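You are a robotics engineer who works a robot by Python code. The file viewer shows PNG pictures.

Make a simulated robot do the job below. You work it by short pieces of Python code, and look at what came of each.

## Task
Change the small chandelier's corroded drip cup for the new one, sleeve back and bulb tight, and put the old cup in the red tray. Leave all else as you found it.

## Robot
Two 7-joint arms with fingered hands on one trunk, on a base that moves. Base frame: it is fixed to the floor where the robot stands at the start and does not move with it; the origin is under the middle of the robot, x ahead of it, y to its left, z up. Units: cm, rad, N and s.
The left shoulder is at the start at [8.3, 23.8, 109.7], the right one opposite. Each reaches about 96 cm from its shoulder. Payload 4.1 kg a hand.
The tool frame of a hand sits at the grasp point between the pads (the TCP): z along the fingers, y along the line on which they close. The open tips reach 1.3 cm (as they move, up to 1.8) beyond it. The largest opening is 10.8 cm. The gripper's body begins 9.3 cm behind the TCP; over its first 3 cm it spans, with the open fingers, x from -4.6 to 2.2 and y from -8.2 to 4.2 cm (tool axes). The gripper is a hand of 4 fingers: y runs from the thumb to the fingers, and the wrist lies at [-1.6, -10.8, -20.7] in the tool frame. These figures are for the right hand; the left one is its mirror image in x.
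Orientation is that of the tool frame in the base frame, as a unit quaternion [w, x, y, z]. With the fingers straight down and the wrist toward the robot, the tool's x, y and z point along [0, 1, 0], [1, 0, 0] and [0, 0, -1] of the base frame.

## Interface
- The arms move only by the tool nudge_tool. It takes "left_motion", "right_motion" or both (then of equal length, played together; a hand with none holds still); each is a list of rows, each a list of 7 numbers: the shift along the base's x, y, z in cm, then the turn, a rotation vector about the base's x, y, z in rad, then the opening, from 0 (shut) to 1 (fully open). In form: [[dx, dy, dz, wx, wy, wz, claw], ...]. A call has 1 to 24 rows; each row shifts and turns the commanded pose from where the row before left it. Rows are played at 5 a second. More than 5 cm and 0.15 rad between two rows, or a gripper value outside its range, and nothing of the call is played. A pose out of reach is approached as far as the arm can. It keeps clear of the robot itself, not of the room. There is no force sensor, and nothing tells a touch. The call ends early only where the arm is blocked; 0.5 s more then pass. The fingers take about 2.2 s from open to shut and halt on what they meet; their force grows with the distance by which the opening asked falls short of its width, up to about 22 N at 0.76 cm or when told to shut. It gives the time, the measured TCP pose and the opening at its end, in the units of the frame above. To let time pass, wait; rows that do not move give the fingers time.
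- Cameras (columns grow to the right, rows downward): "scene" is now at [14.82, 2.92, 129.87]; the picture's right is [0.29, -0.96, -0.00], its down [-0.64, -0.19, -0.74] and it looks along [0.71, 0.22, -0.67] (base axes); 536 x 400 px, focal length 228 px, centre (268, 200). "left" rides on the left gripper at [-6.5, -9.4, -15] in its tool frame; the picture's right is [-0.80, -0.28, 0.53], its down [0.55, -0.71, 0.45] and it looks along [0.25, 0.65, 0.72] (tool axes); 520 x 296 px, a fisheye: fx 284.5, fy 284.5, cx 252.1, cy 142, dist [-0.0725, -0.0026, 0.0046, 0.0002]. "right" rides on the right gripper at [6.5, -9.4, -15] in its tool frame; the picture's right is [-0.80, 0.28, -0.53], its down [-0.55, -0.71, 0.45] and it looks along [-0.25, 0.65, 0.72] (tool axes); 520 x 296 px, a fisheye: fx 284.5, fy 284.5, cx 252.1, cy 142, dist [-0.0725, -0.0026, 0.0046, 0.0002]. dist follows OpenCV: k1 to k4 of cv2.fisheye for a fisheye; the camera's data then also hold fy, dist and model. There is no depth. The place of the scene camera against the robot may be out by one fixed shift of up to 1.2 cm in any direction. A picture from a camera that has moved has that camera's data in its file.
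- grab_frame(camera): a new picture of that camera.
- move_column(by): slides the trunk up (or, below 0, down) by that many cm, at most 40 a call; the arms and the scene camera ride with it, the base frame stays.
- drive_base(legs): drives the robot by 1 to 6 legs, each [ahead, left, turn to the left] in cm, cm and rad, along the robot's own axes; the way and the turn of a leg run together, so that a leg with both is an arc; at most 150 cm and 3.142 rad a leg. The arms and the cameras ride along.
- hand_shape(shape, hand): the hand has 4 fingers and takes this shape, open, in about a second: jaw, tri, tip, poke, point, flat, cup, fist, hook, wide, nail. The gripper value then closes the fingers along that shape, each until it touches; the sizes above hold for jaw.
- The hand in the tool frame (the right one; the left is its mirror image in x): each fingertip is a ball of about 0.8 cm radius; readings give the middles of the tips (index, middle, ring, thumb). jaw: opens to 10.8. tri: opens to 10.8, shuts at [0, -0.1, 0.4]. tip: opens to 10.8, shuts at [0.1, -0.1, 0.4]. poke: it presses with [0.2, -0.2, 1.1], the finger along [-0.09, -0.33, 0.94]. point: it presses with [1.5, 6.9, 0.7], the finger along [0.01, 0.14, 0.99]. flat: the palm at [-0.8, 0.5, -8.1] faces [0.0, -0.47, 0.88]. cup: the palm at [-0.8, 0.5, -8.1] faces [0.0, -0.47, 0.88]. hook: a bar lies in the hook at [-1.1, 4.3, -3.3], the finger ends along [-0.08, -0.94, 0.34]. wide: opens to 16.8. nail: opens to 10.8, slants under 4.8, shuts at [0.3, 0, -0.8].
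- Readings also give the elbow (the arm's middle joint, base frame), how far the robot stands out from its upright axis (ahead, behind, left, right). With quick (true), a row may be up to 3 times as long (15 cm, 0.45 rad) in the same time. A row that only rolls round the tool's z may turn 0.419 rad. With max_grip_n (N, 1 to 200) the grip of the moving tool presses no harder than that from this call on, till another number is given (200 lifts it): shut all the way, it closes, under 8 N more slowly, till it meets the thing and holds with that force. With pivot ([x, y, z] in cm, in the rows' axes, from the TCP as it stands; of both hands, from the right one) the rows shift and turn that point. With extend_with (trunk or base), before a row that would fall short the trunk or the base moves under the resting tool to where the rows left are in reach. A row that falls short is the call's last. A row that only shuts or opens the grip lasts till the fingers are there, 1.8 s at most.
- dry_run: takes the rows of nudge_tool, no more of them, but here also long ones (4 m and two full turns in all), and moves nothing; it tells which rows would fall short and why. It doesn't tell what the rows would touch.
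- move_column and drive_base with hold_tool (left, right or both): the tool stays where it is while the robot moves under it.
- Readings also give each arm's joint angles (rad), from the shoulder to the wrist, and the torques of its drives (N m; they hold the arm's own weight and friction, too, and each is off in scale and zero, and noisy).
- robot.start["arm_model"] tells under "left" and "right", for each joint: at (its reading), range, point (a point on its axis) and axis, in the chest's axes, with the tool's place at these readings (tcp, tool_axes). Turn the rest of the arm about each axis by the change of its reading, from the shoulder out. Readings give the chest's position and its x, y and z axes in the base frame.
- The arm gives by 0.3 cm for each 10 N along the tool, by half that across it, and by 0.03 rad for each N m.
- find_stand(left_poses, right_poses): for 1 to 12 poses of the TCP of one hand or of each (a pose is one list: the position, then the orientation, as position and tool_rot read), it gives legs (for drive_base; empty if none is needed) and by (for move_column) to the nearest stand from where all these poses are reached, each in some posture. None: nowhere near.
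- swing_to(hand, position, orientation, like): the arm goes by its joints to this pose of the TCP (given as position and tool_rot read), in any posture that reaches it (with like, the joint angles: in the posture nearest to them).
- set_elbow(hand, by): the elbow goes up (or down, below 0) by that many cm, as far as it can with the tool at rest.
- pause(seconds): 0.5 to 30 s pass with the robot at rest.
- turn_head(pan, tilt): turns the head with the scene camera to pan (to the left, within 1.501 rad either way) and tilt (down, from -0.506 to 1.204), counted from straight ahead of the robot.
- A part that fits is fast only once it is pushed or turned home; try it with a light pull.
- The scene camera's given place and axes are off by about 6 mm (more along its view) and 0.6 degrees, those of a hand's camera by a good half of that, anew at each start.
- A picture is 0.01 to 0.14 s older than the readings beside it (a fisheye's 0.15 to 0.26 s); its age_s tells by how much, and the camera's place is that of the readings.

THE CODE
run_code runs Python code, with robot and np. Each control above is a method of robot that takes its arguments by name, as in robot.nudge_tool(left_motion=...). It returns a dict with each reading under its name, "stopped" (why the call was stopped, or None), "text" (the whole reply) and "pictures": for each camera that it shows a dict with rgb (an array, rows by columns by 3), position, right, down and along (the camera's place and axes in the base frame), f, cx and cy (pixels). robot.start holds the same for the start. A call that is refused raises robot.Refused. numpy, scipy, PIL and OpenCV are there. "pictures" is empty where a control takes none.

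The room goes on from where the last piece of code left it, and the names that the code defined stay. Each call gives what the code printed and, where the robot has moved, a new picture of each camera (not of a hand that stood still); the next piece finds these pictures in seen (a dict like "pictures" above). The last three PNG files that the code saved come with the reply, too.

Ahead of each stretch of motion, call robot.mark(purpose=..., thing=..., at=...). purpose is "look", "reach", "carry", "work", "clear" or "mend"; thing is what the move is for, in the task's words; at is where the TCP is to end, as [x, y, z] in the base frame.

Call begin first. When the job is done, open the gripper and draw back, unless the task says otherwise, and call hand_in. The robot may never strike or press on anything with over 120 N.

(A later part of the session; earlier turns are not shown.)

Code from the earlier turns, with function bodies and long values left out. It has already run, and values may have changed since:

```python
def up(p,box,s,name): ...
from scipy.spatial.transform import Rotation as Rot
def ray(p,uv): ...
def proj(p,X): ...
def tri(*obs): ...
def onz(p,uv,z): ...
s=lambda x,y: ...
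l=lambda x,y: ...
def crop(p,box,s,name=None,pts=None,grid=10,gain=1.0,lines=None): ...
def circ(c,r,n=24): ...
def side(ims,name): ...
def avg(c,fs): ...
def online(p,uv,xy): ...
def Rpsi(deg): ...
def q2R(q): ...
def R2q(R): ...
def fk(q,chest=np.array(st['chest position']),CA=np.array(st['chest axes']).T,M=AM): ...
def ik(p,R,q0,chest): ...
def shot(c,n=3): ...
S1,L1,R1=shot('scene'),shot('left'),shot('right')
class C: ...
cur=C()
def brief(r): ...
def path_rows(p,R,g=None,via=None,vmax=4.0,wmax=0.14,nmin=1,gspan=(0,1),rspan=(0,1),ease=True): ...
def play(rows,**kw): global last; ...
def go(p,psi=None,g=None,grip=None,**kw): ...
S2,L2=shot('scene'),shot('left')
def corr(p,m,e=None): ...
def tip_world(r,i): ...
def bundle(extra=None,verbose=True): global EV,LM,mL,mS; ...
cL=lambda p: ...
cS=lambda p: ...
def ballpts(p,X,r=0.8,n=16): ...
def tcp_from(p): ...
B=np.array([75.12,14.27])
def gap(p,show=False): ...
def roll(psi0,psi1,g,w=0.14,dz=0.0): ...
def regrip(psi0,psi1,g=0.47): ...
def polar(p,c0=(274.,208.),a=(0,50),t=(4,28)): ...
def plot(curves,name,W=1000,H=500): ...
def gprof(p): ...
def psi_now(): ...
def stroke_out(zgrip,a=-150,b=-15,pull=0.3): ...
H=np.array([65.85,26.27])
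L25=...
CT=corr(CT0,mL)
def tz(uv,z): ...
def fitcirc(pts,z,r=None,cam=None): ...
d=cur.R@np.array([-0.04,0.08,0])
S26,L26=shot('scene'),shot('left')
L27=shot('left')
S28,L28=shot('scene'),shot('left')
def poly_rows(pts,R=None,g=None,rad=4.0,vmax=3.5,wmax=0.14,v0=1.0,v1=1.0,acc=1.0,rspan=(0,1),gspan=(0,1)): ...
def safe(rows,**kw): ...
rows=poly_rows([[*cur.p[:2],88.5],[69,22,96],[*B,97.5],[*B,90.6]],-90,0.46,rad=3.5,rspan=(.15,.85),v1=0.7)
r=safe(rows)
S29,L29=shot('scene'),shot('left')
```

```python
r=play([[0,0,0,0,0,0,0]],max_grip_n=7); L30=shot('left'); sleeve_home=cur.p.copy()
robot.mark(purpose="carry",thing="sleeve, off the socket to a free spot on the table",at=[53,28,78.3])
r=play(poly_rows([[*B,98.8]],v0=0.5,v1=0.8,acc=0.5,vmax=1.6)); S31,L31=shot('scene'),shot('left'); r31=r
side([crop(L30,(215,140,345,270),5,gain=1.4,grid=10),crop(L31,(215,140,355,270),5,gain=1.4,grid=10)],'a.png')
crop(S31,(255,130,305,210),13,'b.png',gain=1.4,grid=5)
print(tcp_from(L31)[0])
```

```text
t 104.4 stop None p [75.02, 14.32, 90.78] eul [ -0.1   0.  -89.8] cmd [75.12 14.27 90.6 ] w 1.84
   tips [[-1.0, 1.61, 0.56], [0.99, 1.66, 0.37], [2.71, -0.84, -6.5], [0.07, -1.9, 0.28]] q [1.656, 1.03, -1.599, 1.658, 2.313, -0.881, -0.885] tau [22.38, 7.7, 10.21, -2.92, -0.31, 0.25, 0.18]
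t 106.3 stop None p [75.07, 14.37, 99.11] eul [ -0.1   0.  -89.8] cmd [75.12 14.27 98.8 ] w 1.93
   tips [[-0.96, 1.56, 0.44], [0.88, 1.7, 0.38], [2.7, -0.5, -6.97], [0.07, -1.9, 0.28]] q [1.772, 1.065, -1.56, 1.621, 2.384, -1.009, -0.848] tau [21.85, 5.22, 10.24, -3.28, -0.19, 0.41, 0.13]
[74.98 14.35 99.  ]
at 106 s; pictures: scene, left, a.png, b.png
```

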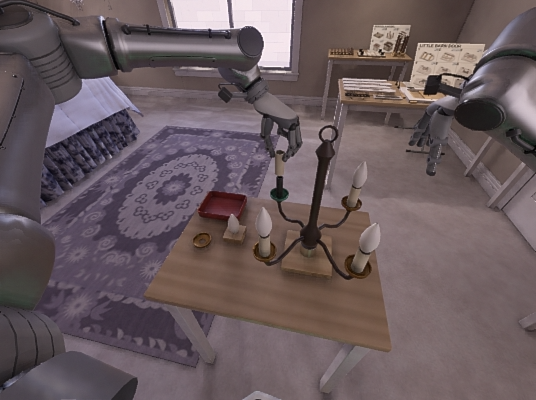

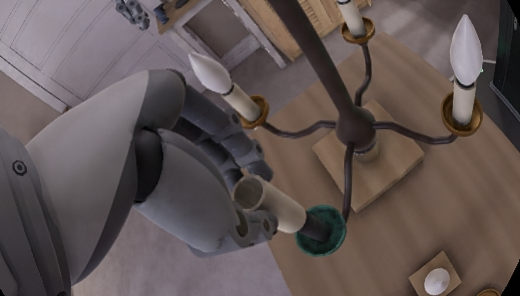

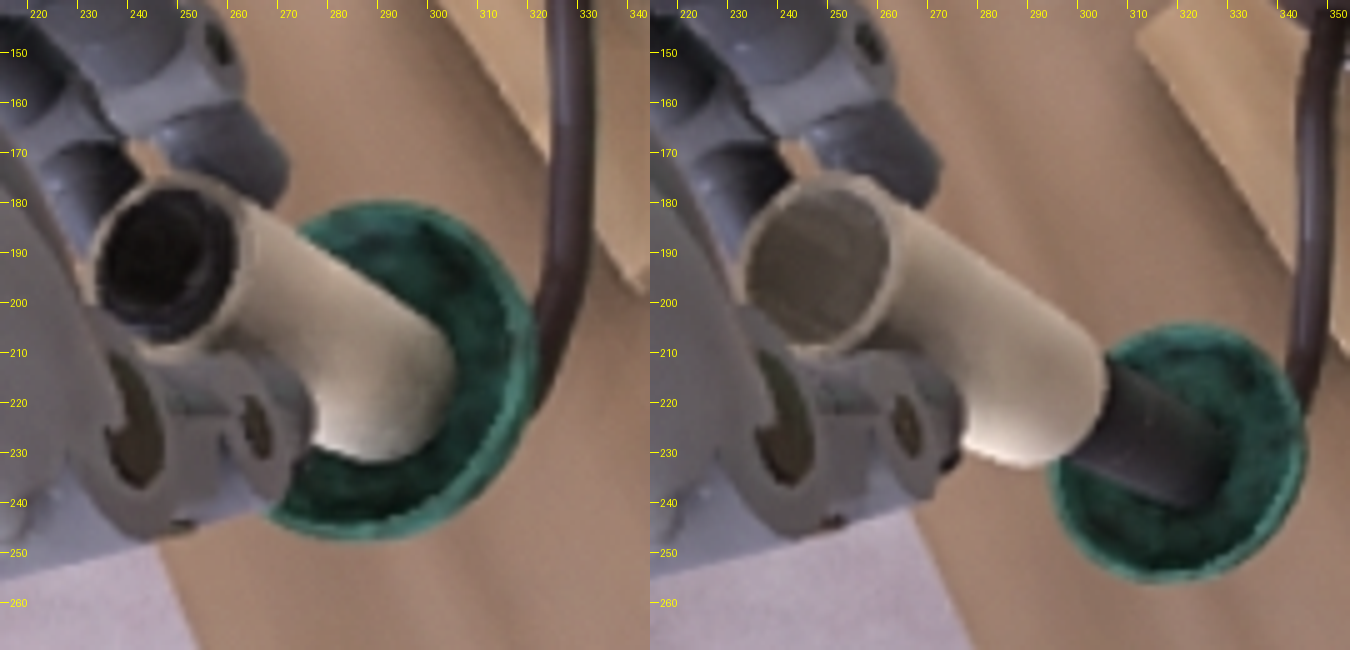

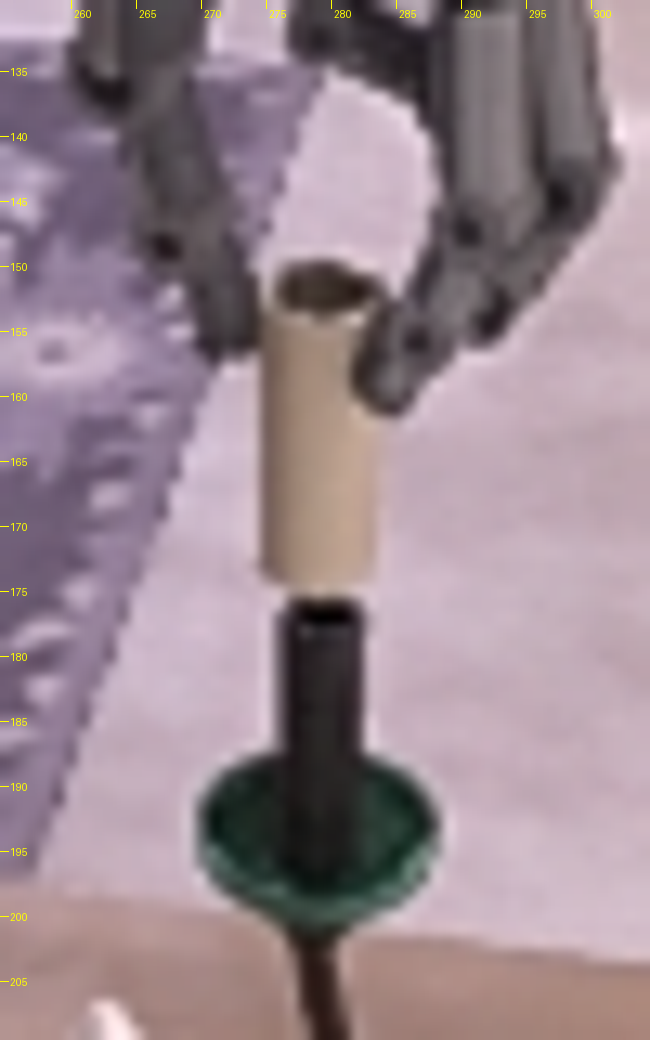

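```python
c=cL(L25)
for a,b in [((325.8,178.7),(333.8,186.3)),((325.4,249.5),(333.7,252))]:
    T_=onz(c,a,74.33); print(T_,online(c,b,T_[:2]))
c=cS(S2); T_=onz(c,(240.9,239.9),74.33); print(T_,online(c,(241.2,244.2),T_[:2]))
print('table corners',[onz(cS(S2),uv,72.0) for uv in [(144,296),(390,346),(368,212)]])
print('tray rim',tri((cS(S2),(208.5,190)),(cL(L1),(271,192))),tri((cS(S2),(246,194.5)),(cL(L1),(339,135))),tri((cS(S2),(238,216.5)),(cL(L1),(382,187))),tri((cS(S2),(197,211)),(cL(L1),(303,245))))
print('stand',tri((cS(S2),(286.5,229)),(cL(L2),(356,222))))
print('sleeve bottom',online(cS(S31),(279,173.2),B),'socket top',online(cS(S31),(279.1,176.8),B),'sleeve top',online(cS(S31),(279.6,151.5),B))
crop(L1,(255,120,400,260),7,'a.png',gain=1.3,grid=10)
```

```text
[63.09 23.22 74.33] [63.04 23.17 72.17]
[62.55 29.12 74.33] [62.54 29.09 72.03]
[63.09 22.82 74.33] [63.05 22.9  72.18]
table corners [array([40.33, 41.12, 72.  ]), array([ 46.73, -19.4 ,  72.  ]), array([ 89.62, -15.52,  72.  ])]
tray rim (array([80.24, 42.78, 75.89]), [0.09, 0.09]) (array([83.1 , 28.83, 74.74]), [0.04, 0.04]) (array([71.56, 27.38, 74.77]), [0.15, 0.15]) (array([69.78, 41.58, 75.17]), [0.11, 0.11])
stand (array([71.74, 10.52, 73.87]), [0.07, 0.07])
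sleeve bottom [75.08 14.42 93.02] socket top [75.1  14.36 91.76] sleeve top [75.07 14.46 99.96]
at 106 s; pictures: a.png
```

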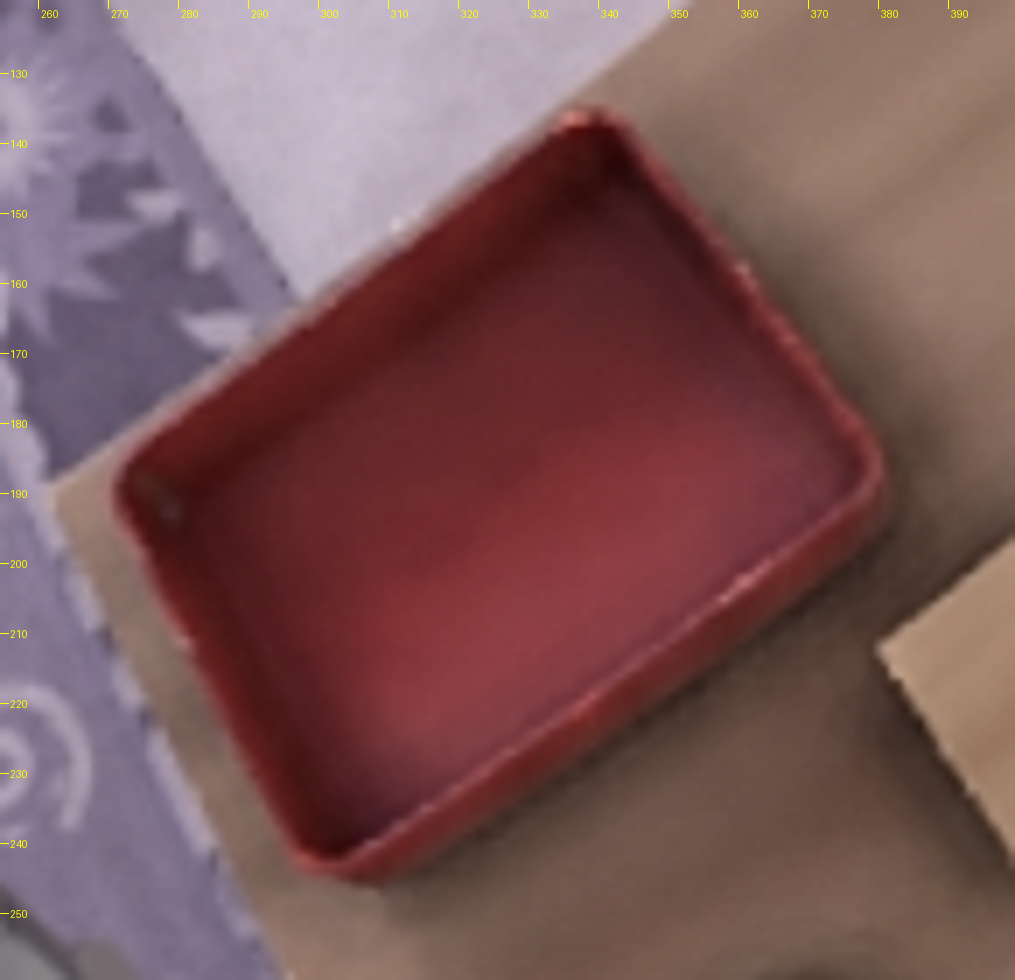

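```python
K=np.array([53.0,28.0])
rows=poly_rows([[66,24,99],[*K,92],[*K,78.3]],rad=6,v1=0.5)
r=safe(rows); S32,L32=shot('scene'),shot('left'); r32=r
side([crop(L32,(215,140,345,270),6,gain=1.5,grid=10),crop(S32,(185,225,245,290),11,gain=1.4,grid=5,pts=proj(cS(S32),circ([*K,72.1],1.27,10)))],'a.png')
print(tcp_from(L32)[0])
```

```text
t 110.6 stop None p [52.8, 28.04, 78.49] eul [ -0.1   0.  -89.8] cmd [53.  28.  78.3] w 1.91
   tips [[-0.96, 1.56, 0.44], [0.91, 1.63, 0.36], [2.7, -0.5, -6.97], [0.07, -1.9, 0.28]] q [1.45, 1.552, -1.85, 2.335, 1.993, -0.541, -0.922] tau [13.53, 5.47, 8.19, 0.21, -0.33, 0.46, 0.25]
[52.84 27.9  78.55]
at 111 s; pictures: scene, left, a.png
```

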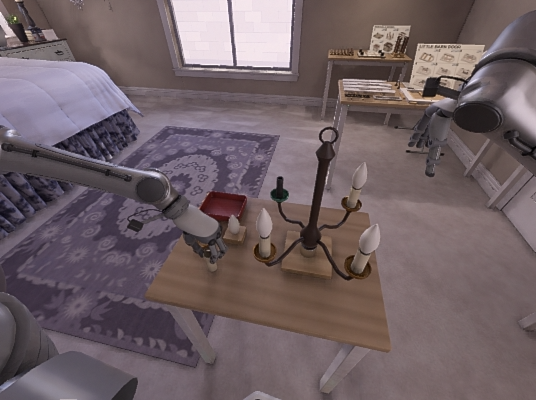

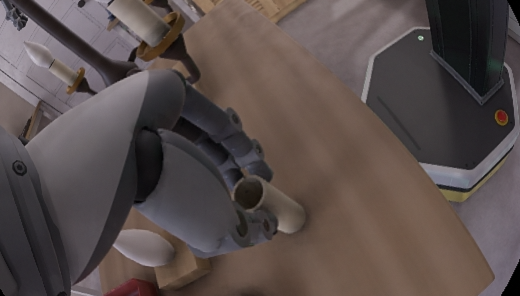

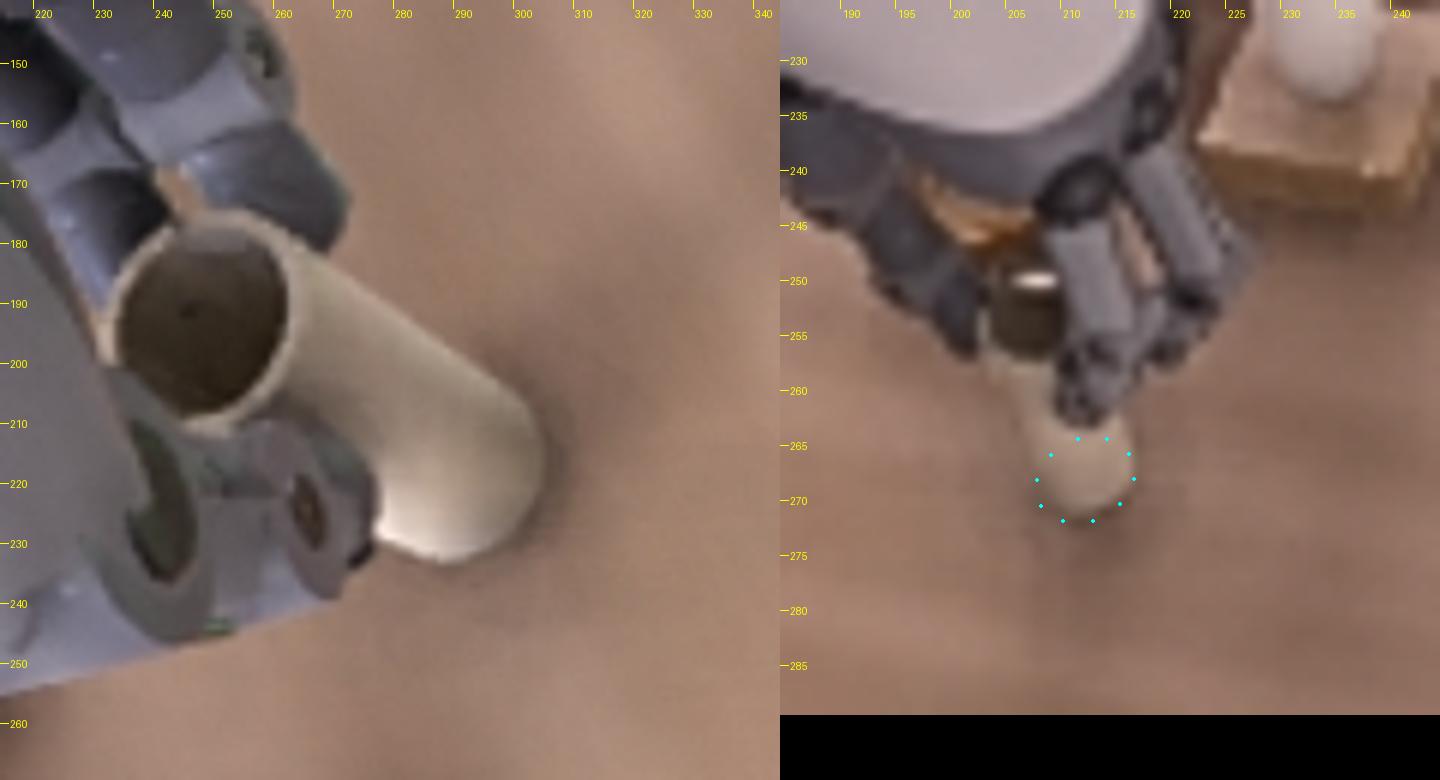

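```python
r=play([[0,0,-0.3,0,0,0,0],[0,0,-0.18,0,0,0,0],[0,0,0,0,0,0,0]]); S33,L33=shot('scene'),shot('left')
side([crop(L32,(225,160,325,250),7,gain=1.5,grid=10),crop(L33,(225,160,325,250),7,gain=1.5,grid=10)],'a.png')
print(tcp_from(L33)[0])
```

```text
t 111.7 stop None p [52.72, 27.92, 78.16] eul [ -0.1   0.  -89.8] cmd [53.   28.   77.82] w 1.88
   tips [[-1.18, 1.64, 0.53], [0.92, 1.76, 0.36], [2.7, -0.5, -6.97], [0.07, -1.9, 0.28]] q [1.44, 1.543, -1.852, 2.332, 1.984, -0.532, -0.92] tau [13.82, 6.91, 7.99, 0.33, -0.16, 0.41, 0.19]
[52.88 27.98 78.2 ]
at 112 s; pictures: scene, left, a.png
```

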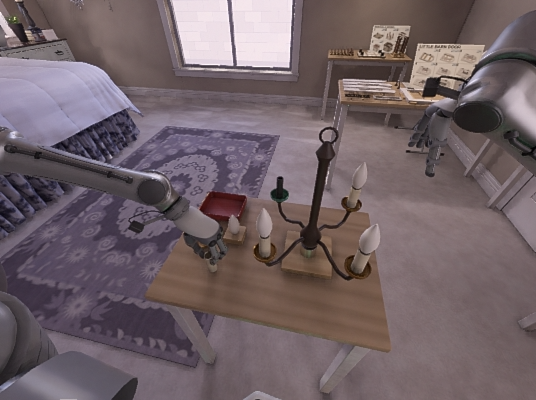

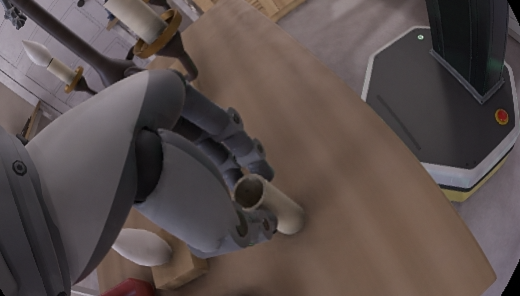

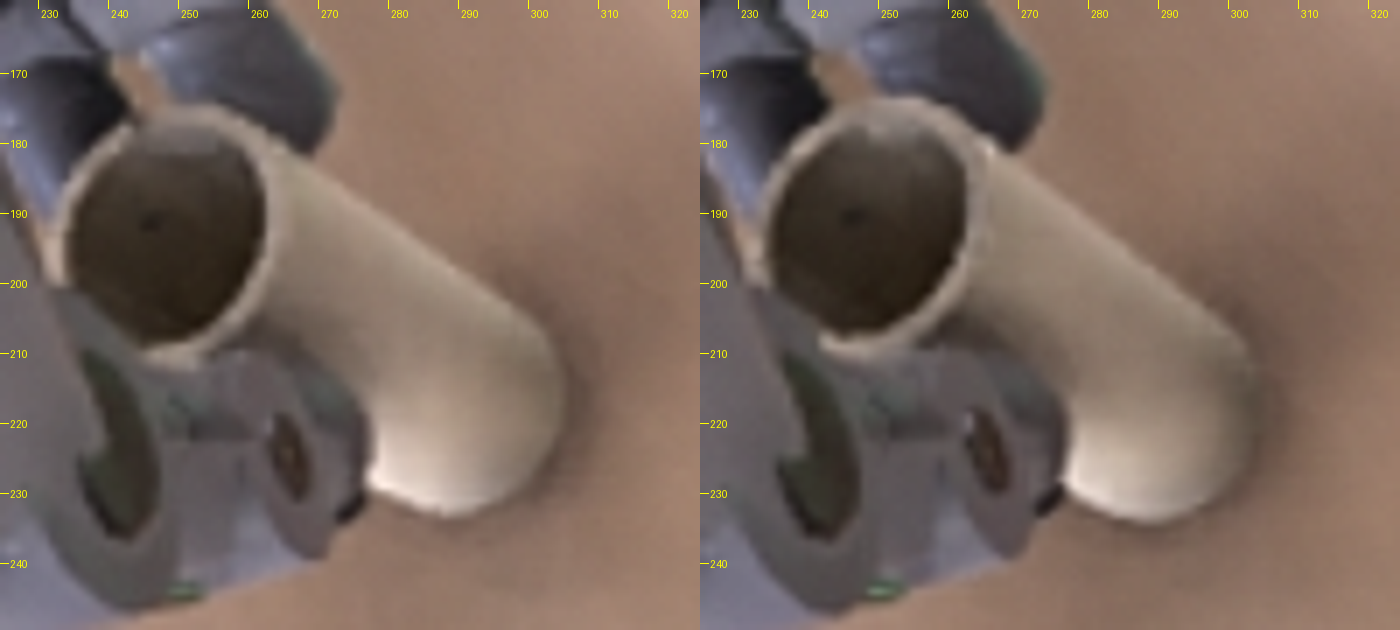

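```python
sleeve_park=cur.p.copy()
robot.mark(purpose="clear",thing="sleeve",at=[53,28,85])
r=play([[0,0,0,0,0,0,0.42]]); S34,L34=shot('scene'),shot('left')
crop(L34,(215,150,325,250),7,'a.png',gain=1.5,grid=10)
c=cL(L25); c2=cL(L26)
side([crop(L25,(150,15,210,85),11,gain=1.8,grid=5,pts=np.r_[proj(c,circ([*B,85.7],2.85,16))]),crop(L26,(115,5,185,75),11,gain=1.8,grid=5,pts=np.r_[proj(c2,circ([*B,85.7],2.85,16)),proj(c2,circ([*B,85.0],2.85,16))])],'b.png')
crop(L32,(120,0,200,90),11,'c.png',gain=1.8,grid=5)
```

```text
t 113.2 stop None p [52.73, 27.92, 78.17] eul [ -0.1   0.  -89.8] cmd [53.   28.   77.82] w 4.37
   tips [[-0.99, 3.07, 0.53], [0.91, 3.0, 0.33], [2.72, -0.77, -5.95], [0.24, -3.03, 0.29]] q [1.442, 1.543, -1.852, 2.332, 1.984, -0.532, -0.92] tau [13.21, 6.47, 7.85, 0.49, -0.19, 0.33, 0.13]
at 113 s; pictures: scene, left, a.png, b.png, c.png
```

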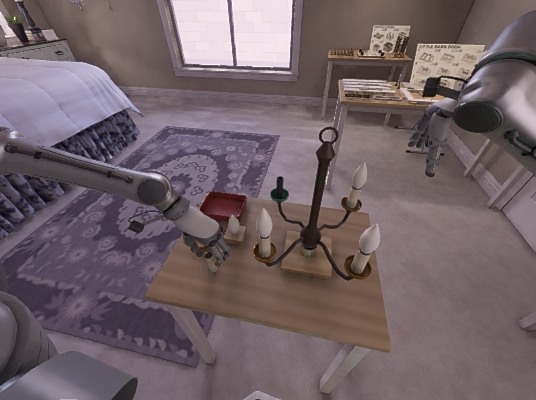

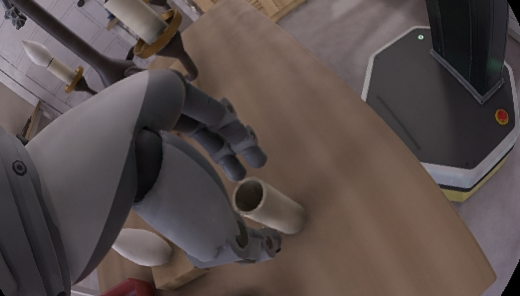

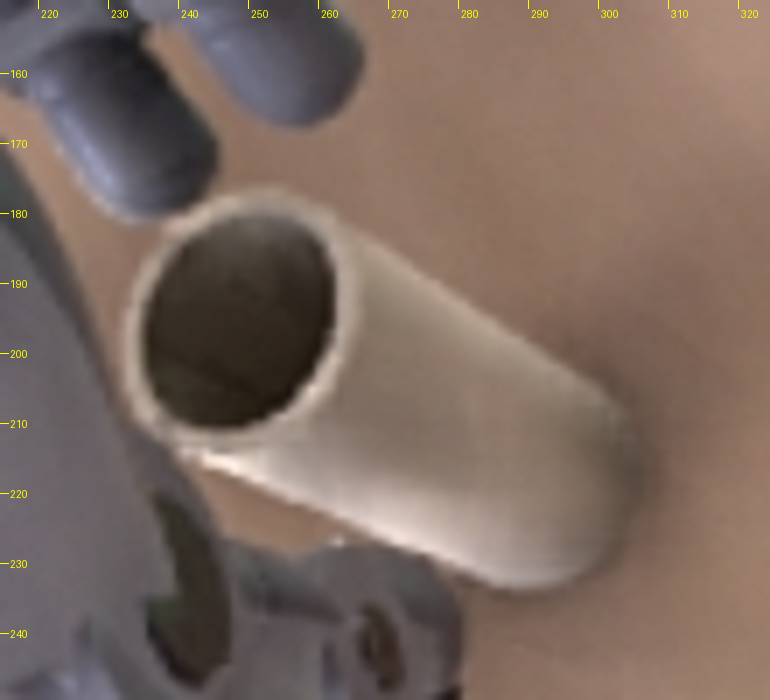

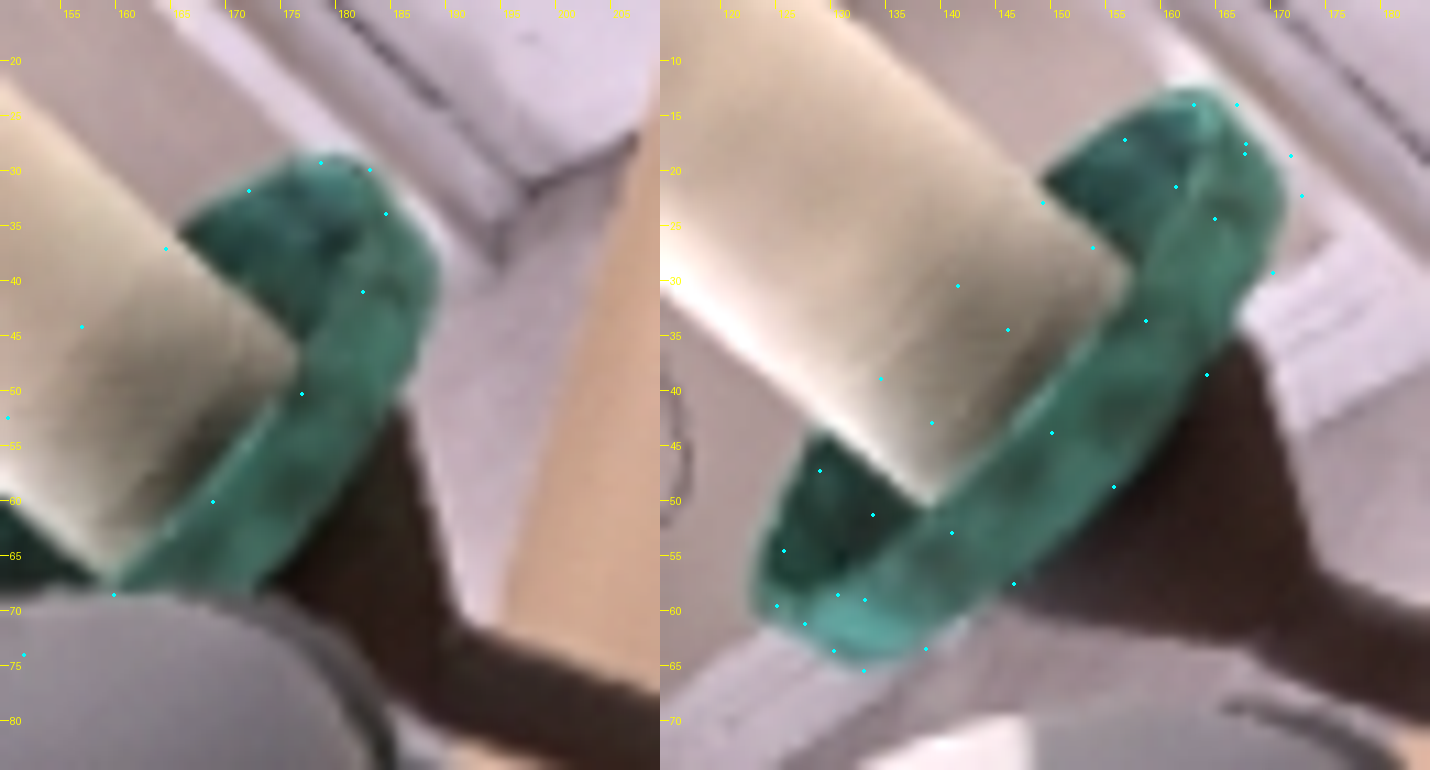

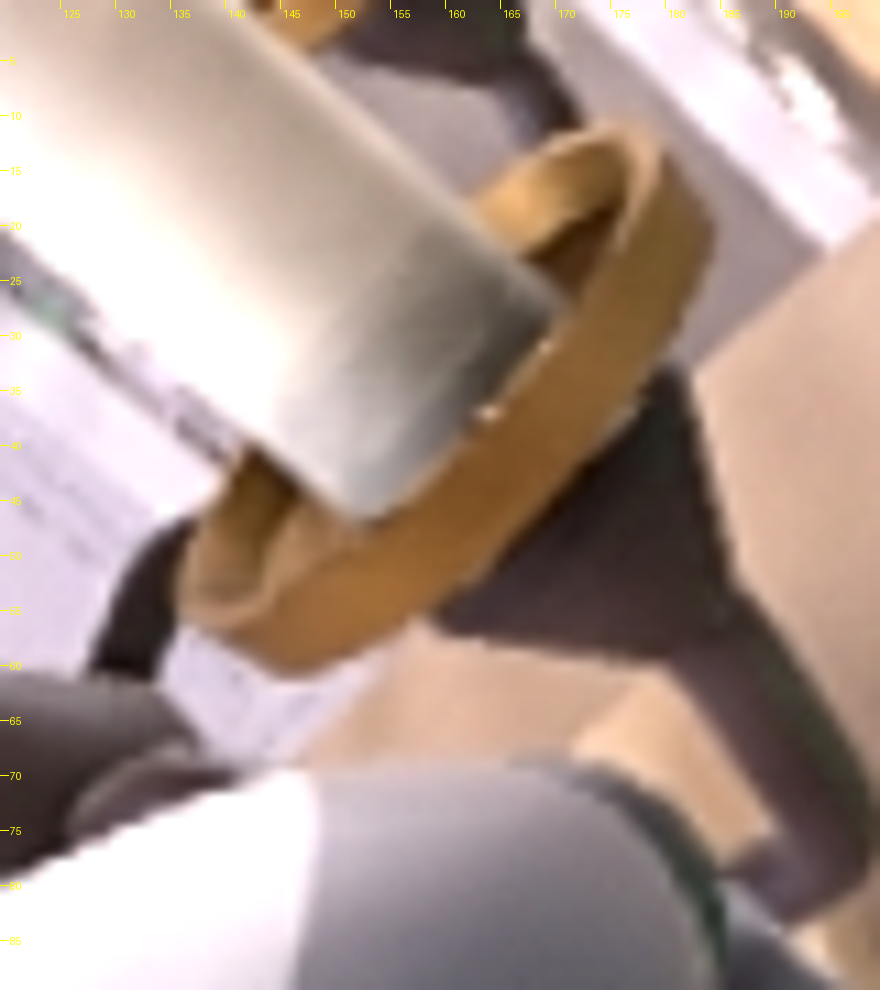

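```python
robot.mark(purpose="reach",thing="corroded drip cup",at=[75.12,14.27,85.8])
rows=poly_rows([[*K,87],[67,23,96.5],[*B,97.5],[*B,85.62]],-90,0.74,rad=4,gspan=(.15,.6),v1=0.6)
r=safe(rows); S35,L35=shot('scene'),shot('left'); r35=r
crop(L35,(190,110,320,270),7,'a.png',gain=1.5,grid=5,pts=np.r_[proj(CT,circ([0.08,-.1,-0.05],2.85,24))])
crop(S35,(250,150,310,215),14,'b.png',gain=1.4,grid=5)
print(tcp_from(L35)[0])
```

```text
t 117.2 stop None p [74.93, 14.2, 85.76] eul [ -0.1   0.  -89.8] cmd [75.12 14.27 85.62] w 8.13
   tips [[-1.06, 4.68, 0.38], [0.86, 4.7, 0.42], [2.72, -0.77, -5.95], [0.59, -4.79, 0.24]] q [1.588, 0.998, -1.625, 1.655, 2.276, -0.812, -0.911] tau [23.67, 8.03, 9.92, -2.21, -0.21, 0.38, 0.16]
[75.06 14.18 85.75]
at 117 s; pictures: scene, left, a.png, b.png
```

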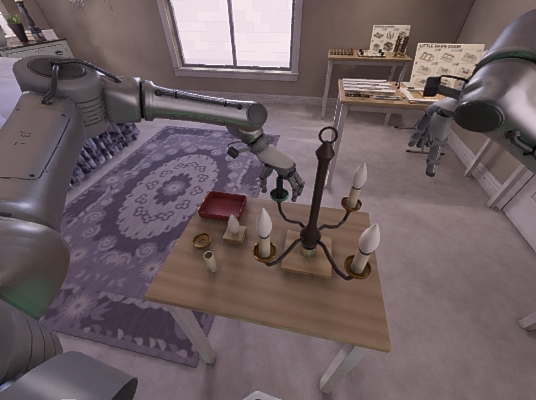

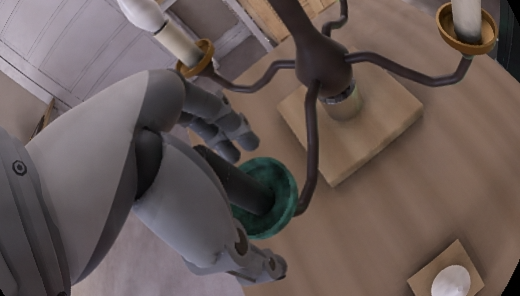

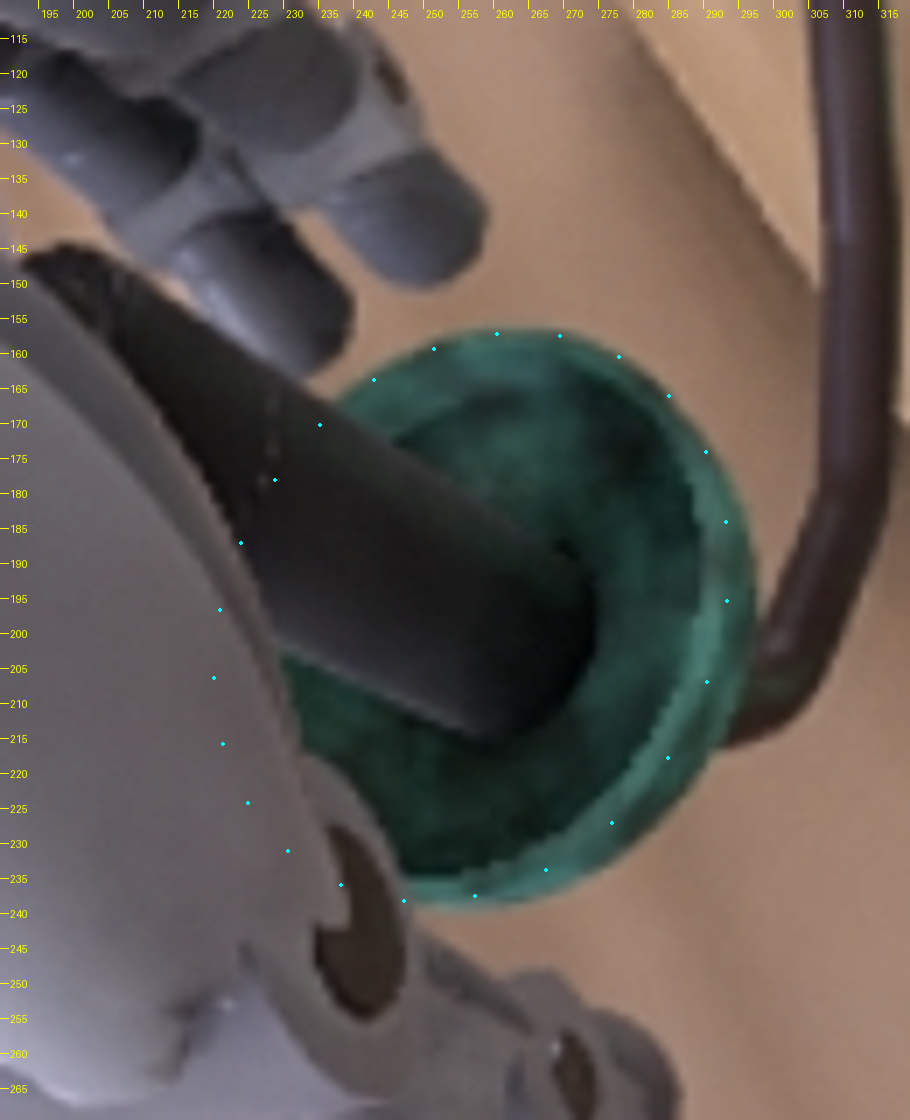

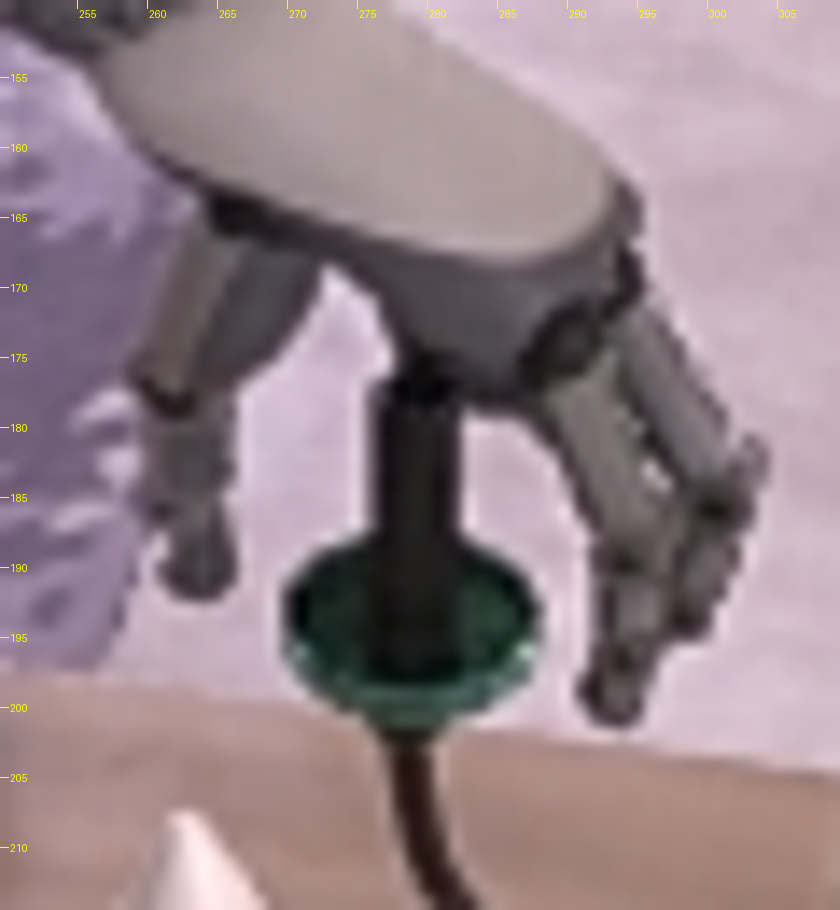

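```python
r=play([[0,0,0,0,0,0,0.6],[0,0,0,0,0,0,0]],max_grip_n=8); L36=shot('left'); cup_home=cur.p.copy()
crop(L36,(190,110,320,270),6,'a.png',gain=1.5,grid=10)
robot.mark(purpose="carry",thing="old drip cup to the red tray",at=[76.2,35.1,73.8])
r=play(poly_rows([[*B,87.6]],v0=0.4,v1=0.8,acc=0.4,vmax=1.2)); S37,L37=shot('scene'),shot('left')
crop(L37,(190,110,320,270),6,'b.png',gain=1.5,grid=10)
crop(S37,(250,150,310,215),14,'c.png',gain=1.4,grid=5)
```

```text
t 120.3 stop None p [74.98, 14.19, 85.78] eul [ -0.1   0.  -89.8] cmd [75.12 14.27 85.62] w 5.01
   tips [[-1.04, 3.31, 0.43], [0.87, 3.3, 0.4], [2.67, -0.46, -7.14], [0.27, -3.38, 0.26]] q [1.588, 0.998, -1.623, 1.653, 2.276, -0.812, -0.913] tau [22.9, 8.74, 9.66, -1.98, -0.34, -0.07, 0.24]
t 121.4 stop None p [75.06, 14.16, 87.81] eul [ -0.1   0.  -89.8] cmd [75.12 14.27 87.6 ] w 5.02
   tips [[-1.04, 3.31, 0.43], [0.87, 3.3, 0.4], [2.67, -0.46, -7.14], [0.27, -3.38, 0.26]] q [1.627, 1.011, -1.628, 1.656, 2.302, -0.831, -0.908] tau [23.33, 8.92, 9.95, -3.07, -0.3, -0.12, 0.21]
at 121 s; pictures: scene, left, a.png, b.png, c.png
```

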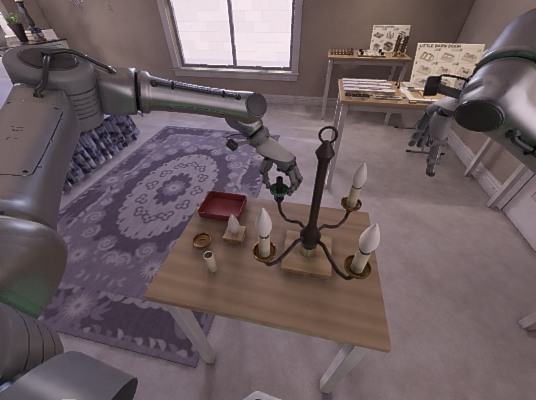

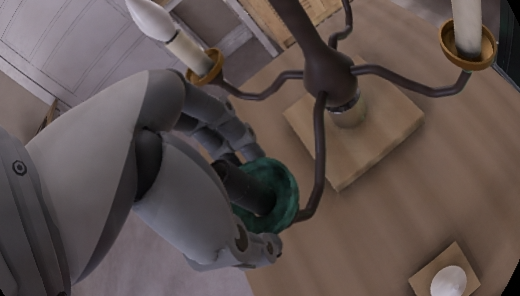

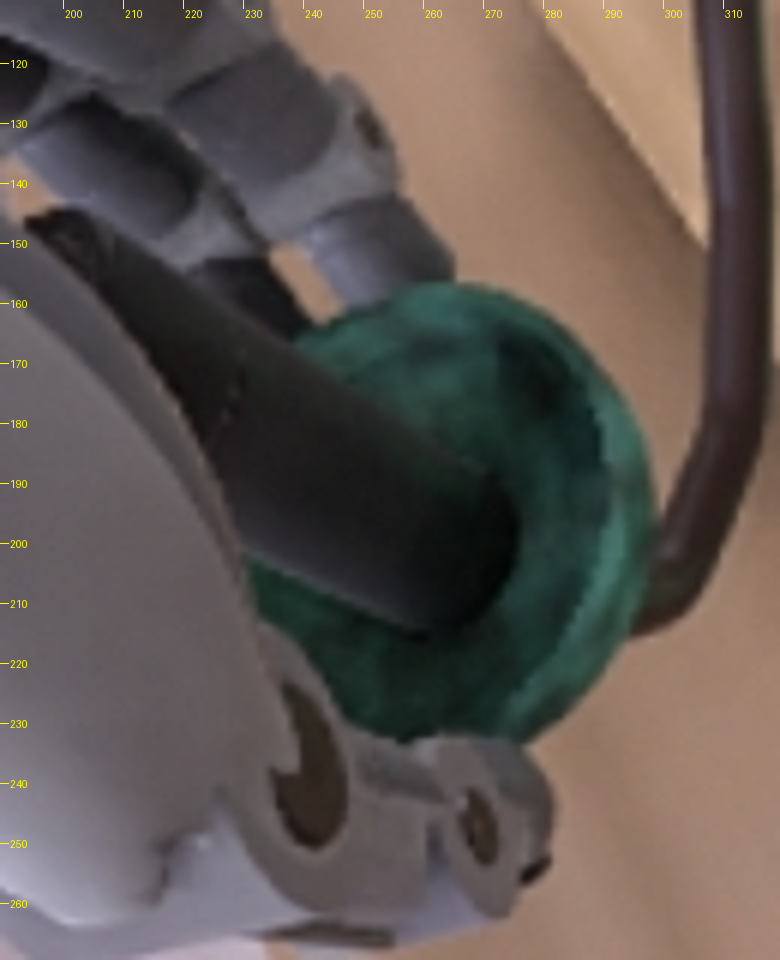

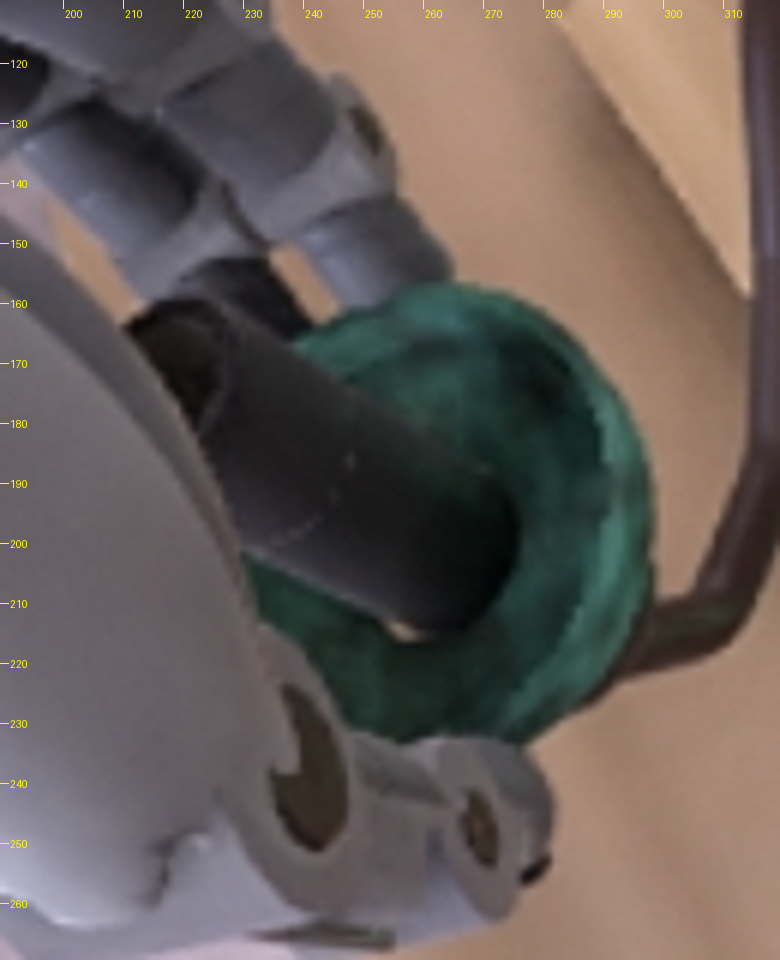

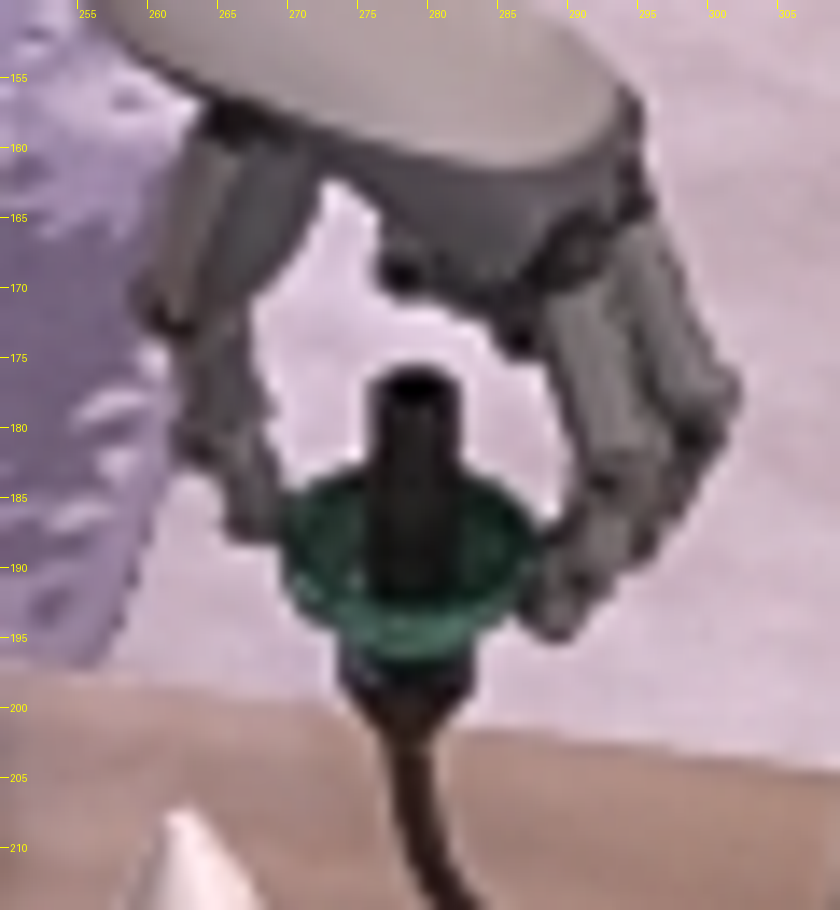

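```python
r=play(poly_rows([[*B,93.6]],v0=0.8,v1=1.0,acc=0.6,vmax=1.8)); S38,L38=shot('scene'),shot('left')
crop(L38,(210,140,330,260),7,'a.png',gain=1.6,grid=5)
print(tcp_from(L38)[0])
TR=np.array([76.2,35.2])
rows=poly_rows([[*B,95.5],[76,27,93],[*TR,85],[*TR,73.8]],-84,rad=[1.2,5,5],v1=0.6)
print((cur.p+np.cumsum(rows[:,:3],0)).round(1))
r=safe(rows); S39,L39=shot('scene'),shot('left')
side([crop(L39,(160,60,400,296),3,gain=1.5,grid=20),crop(S39,(190,170,255,230),11,gain=1.4,grid=5)],'b.png')
print(tcp_from(L39)[0])
```

```text
t 122.9 stop None p [74.95, 14.23, 93.94] eul [ -0.1   0.1 -89.5] cmd [75.12 14.27 93.6 ] w 5.06
   tips [[-1.04, 3.31, 0.43], [0.91, 3.16, 0.3], [2.67, -0.46, -7.14], [0.3, -3.46, 0.27]] q [1.702, 1.045, -1.588, 1.653, 2.34, -0.923, -0.869] tau [22.3, 6.15, 10.77, -2.91, -0.14, 0.39, 0.17]
[75.   14.38 93.9 ]
[[75.1 14.3 94.5]
 [75.2 15.7 95.2]
 [75.4 18.4 94.7]
 [75.6 21.6 94.1]
 [75.8 24.8 93.2]
 [76.  27.7 91.8]
 [76.1 30.3 89.8]
 [76.1 32.6 87.5]
 [76.2 34.3 84.7]
 [76.2 35.1 81.5]
 [76.2 35.2 78.3]
 [76.2 35.2 75.9]
 [76.2 35.2 74.4]
 [76.2 35.2 73.8]]
t 126.9 stop None p [76.27, 35.24, 74.01] eul [ -0.1  -0.1 -83.8] cmd [76.2 35.2 73.8] w 5.01
   tips [[-1.02, 3.31, 0.54], [0.91, 3.16, 0.3], [2.67, -0.46, -7.14], [0.3, -3.46, 0.27]] q [1.281, 1.117, -1.569, 1.306, 2.41, -0.953, -1.398] tau [22.64, 10.63, 9.06, -1.61, 0.08, -0.04, 0.14]
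[76.1  35.33 74.07]
at 127 s; pictures: scene, left, a.png, b.png
```

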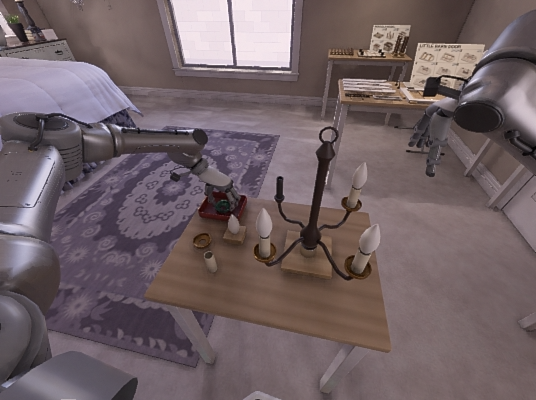

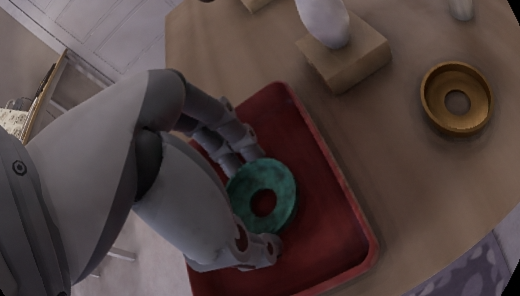

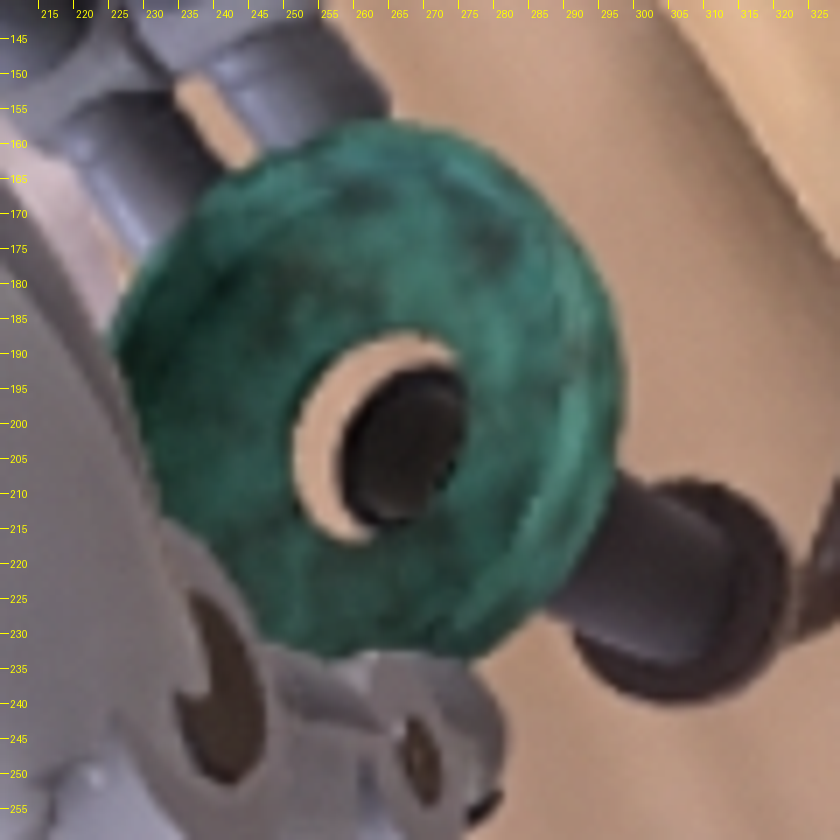

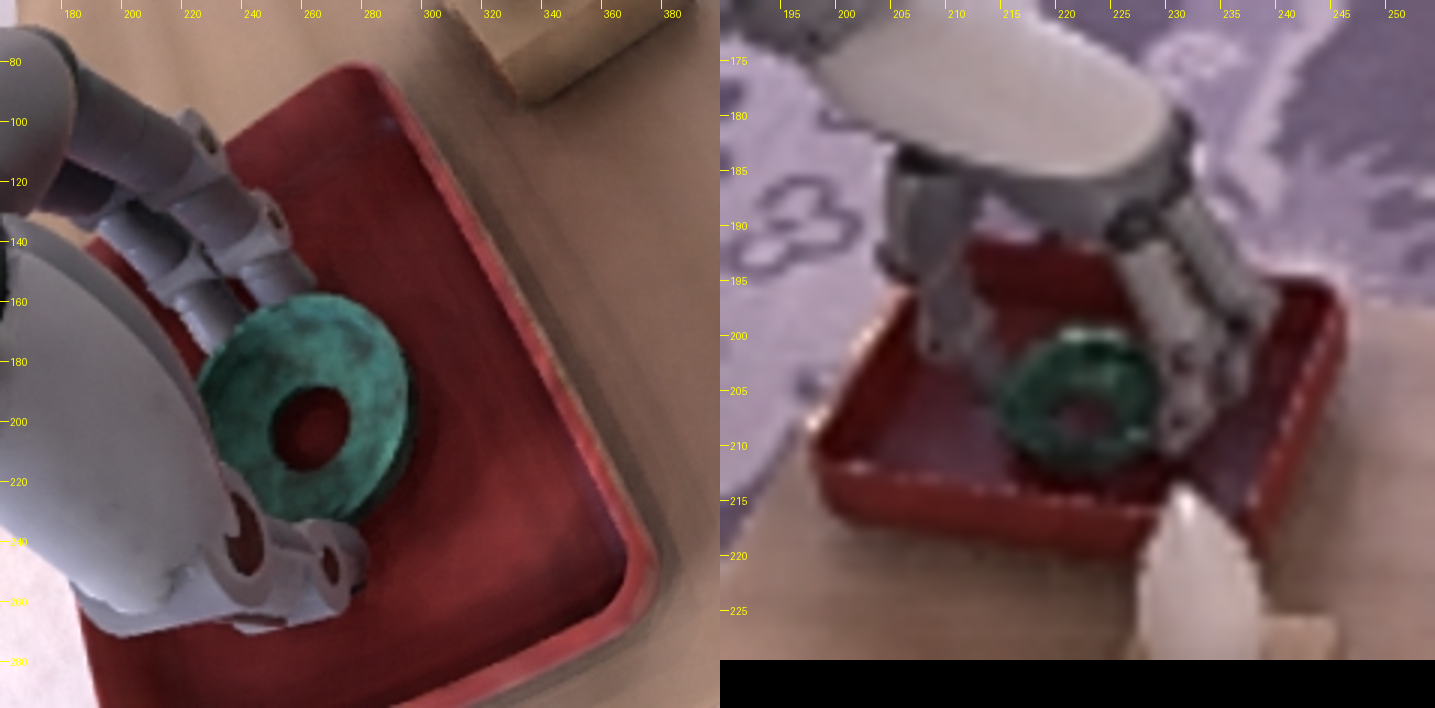

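```python
r=play([[0,0,-0.3,0,0,0,0],[0,0,-0.17,0,0,0,0]])
robot.mark(purpose="clear",thing="old drip cup",at=[76.2,35.2,80])
r=play([[0,0,0,0,0,0,0.64]]); S40,L40=shot('scene'),shot('left')
c=cL(L40)
side([crop(L40,(200,130,320,270),5,gain=1.5,grid=20),crop(L40,(410,50,505,145),8,gain=1.4,grid=5,pts=np.r_[proj(c,circ(LM['new'],2.85)),proj(c,circ(LM['newh'],1.05,12))])],'a.png')
print(tcp_from(L40)[0])
```

```text
t 127.8 stop None p [76.13, 35.17, 73.75] eul [ -0.1  -0.2 -83.8] cmd [76.2  35.2  73.33] w 5.01
   tips [[-1.0, 3.17, 0.48], [0.91, 3.16, 0.3], [2.67, -0.46, -7.14], [0.29, -3.5, 0.27]] q [1.274, 1.114, -1.564, 1.3, 2.409, -0.949, -1.401] tau [21.09, 9.85, 9.07, -1.88, 0.04, 0.02, 0.14]
t 129.5 stop None p [75.98, 35.29, 73.73] eul [ -0.1  -0.2 -83.8] cmd [76.2  35.2  73.33] w 7.01
   tips [[-1.03, 4.31, 0.42], [0.9, 4.59, 0.42], [2.77, -0.8, -6.06], [0.46, -4.33, 0.31]] q [1.272, 1.115, -1.564, 1.306, 2.409, -0.948, -1.401] tau [20.35, 10.89, 8.28, -1.57, -0.03, -0.1, 0.12]
[75.97 35.28 73.73]
at 130 s; pictures: scene, left, a.png
```

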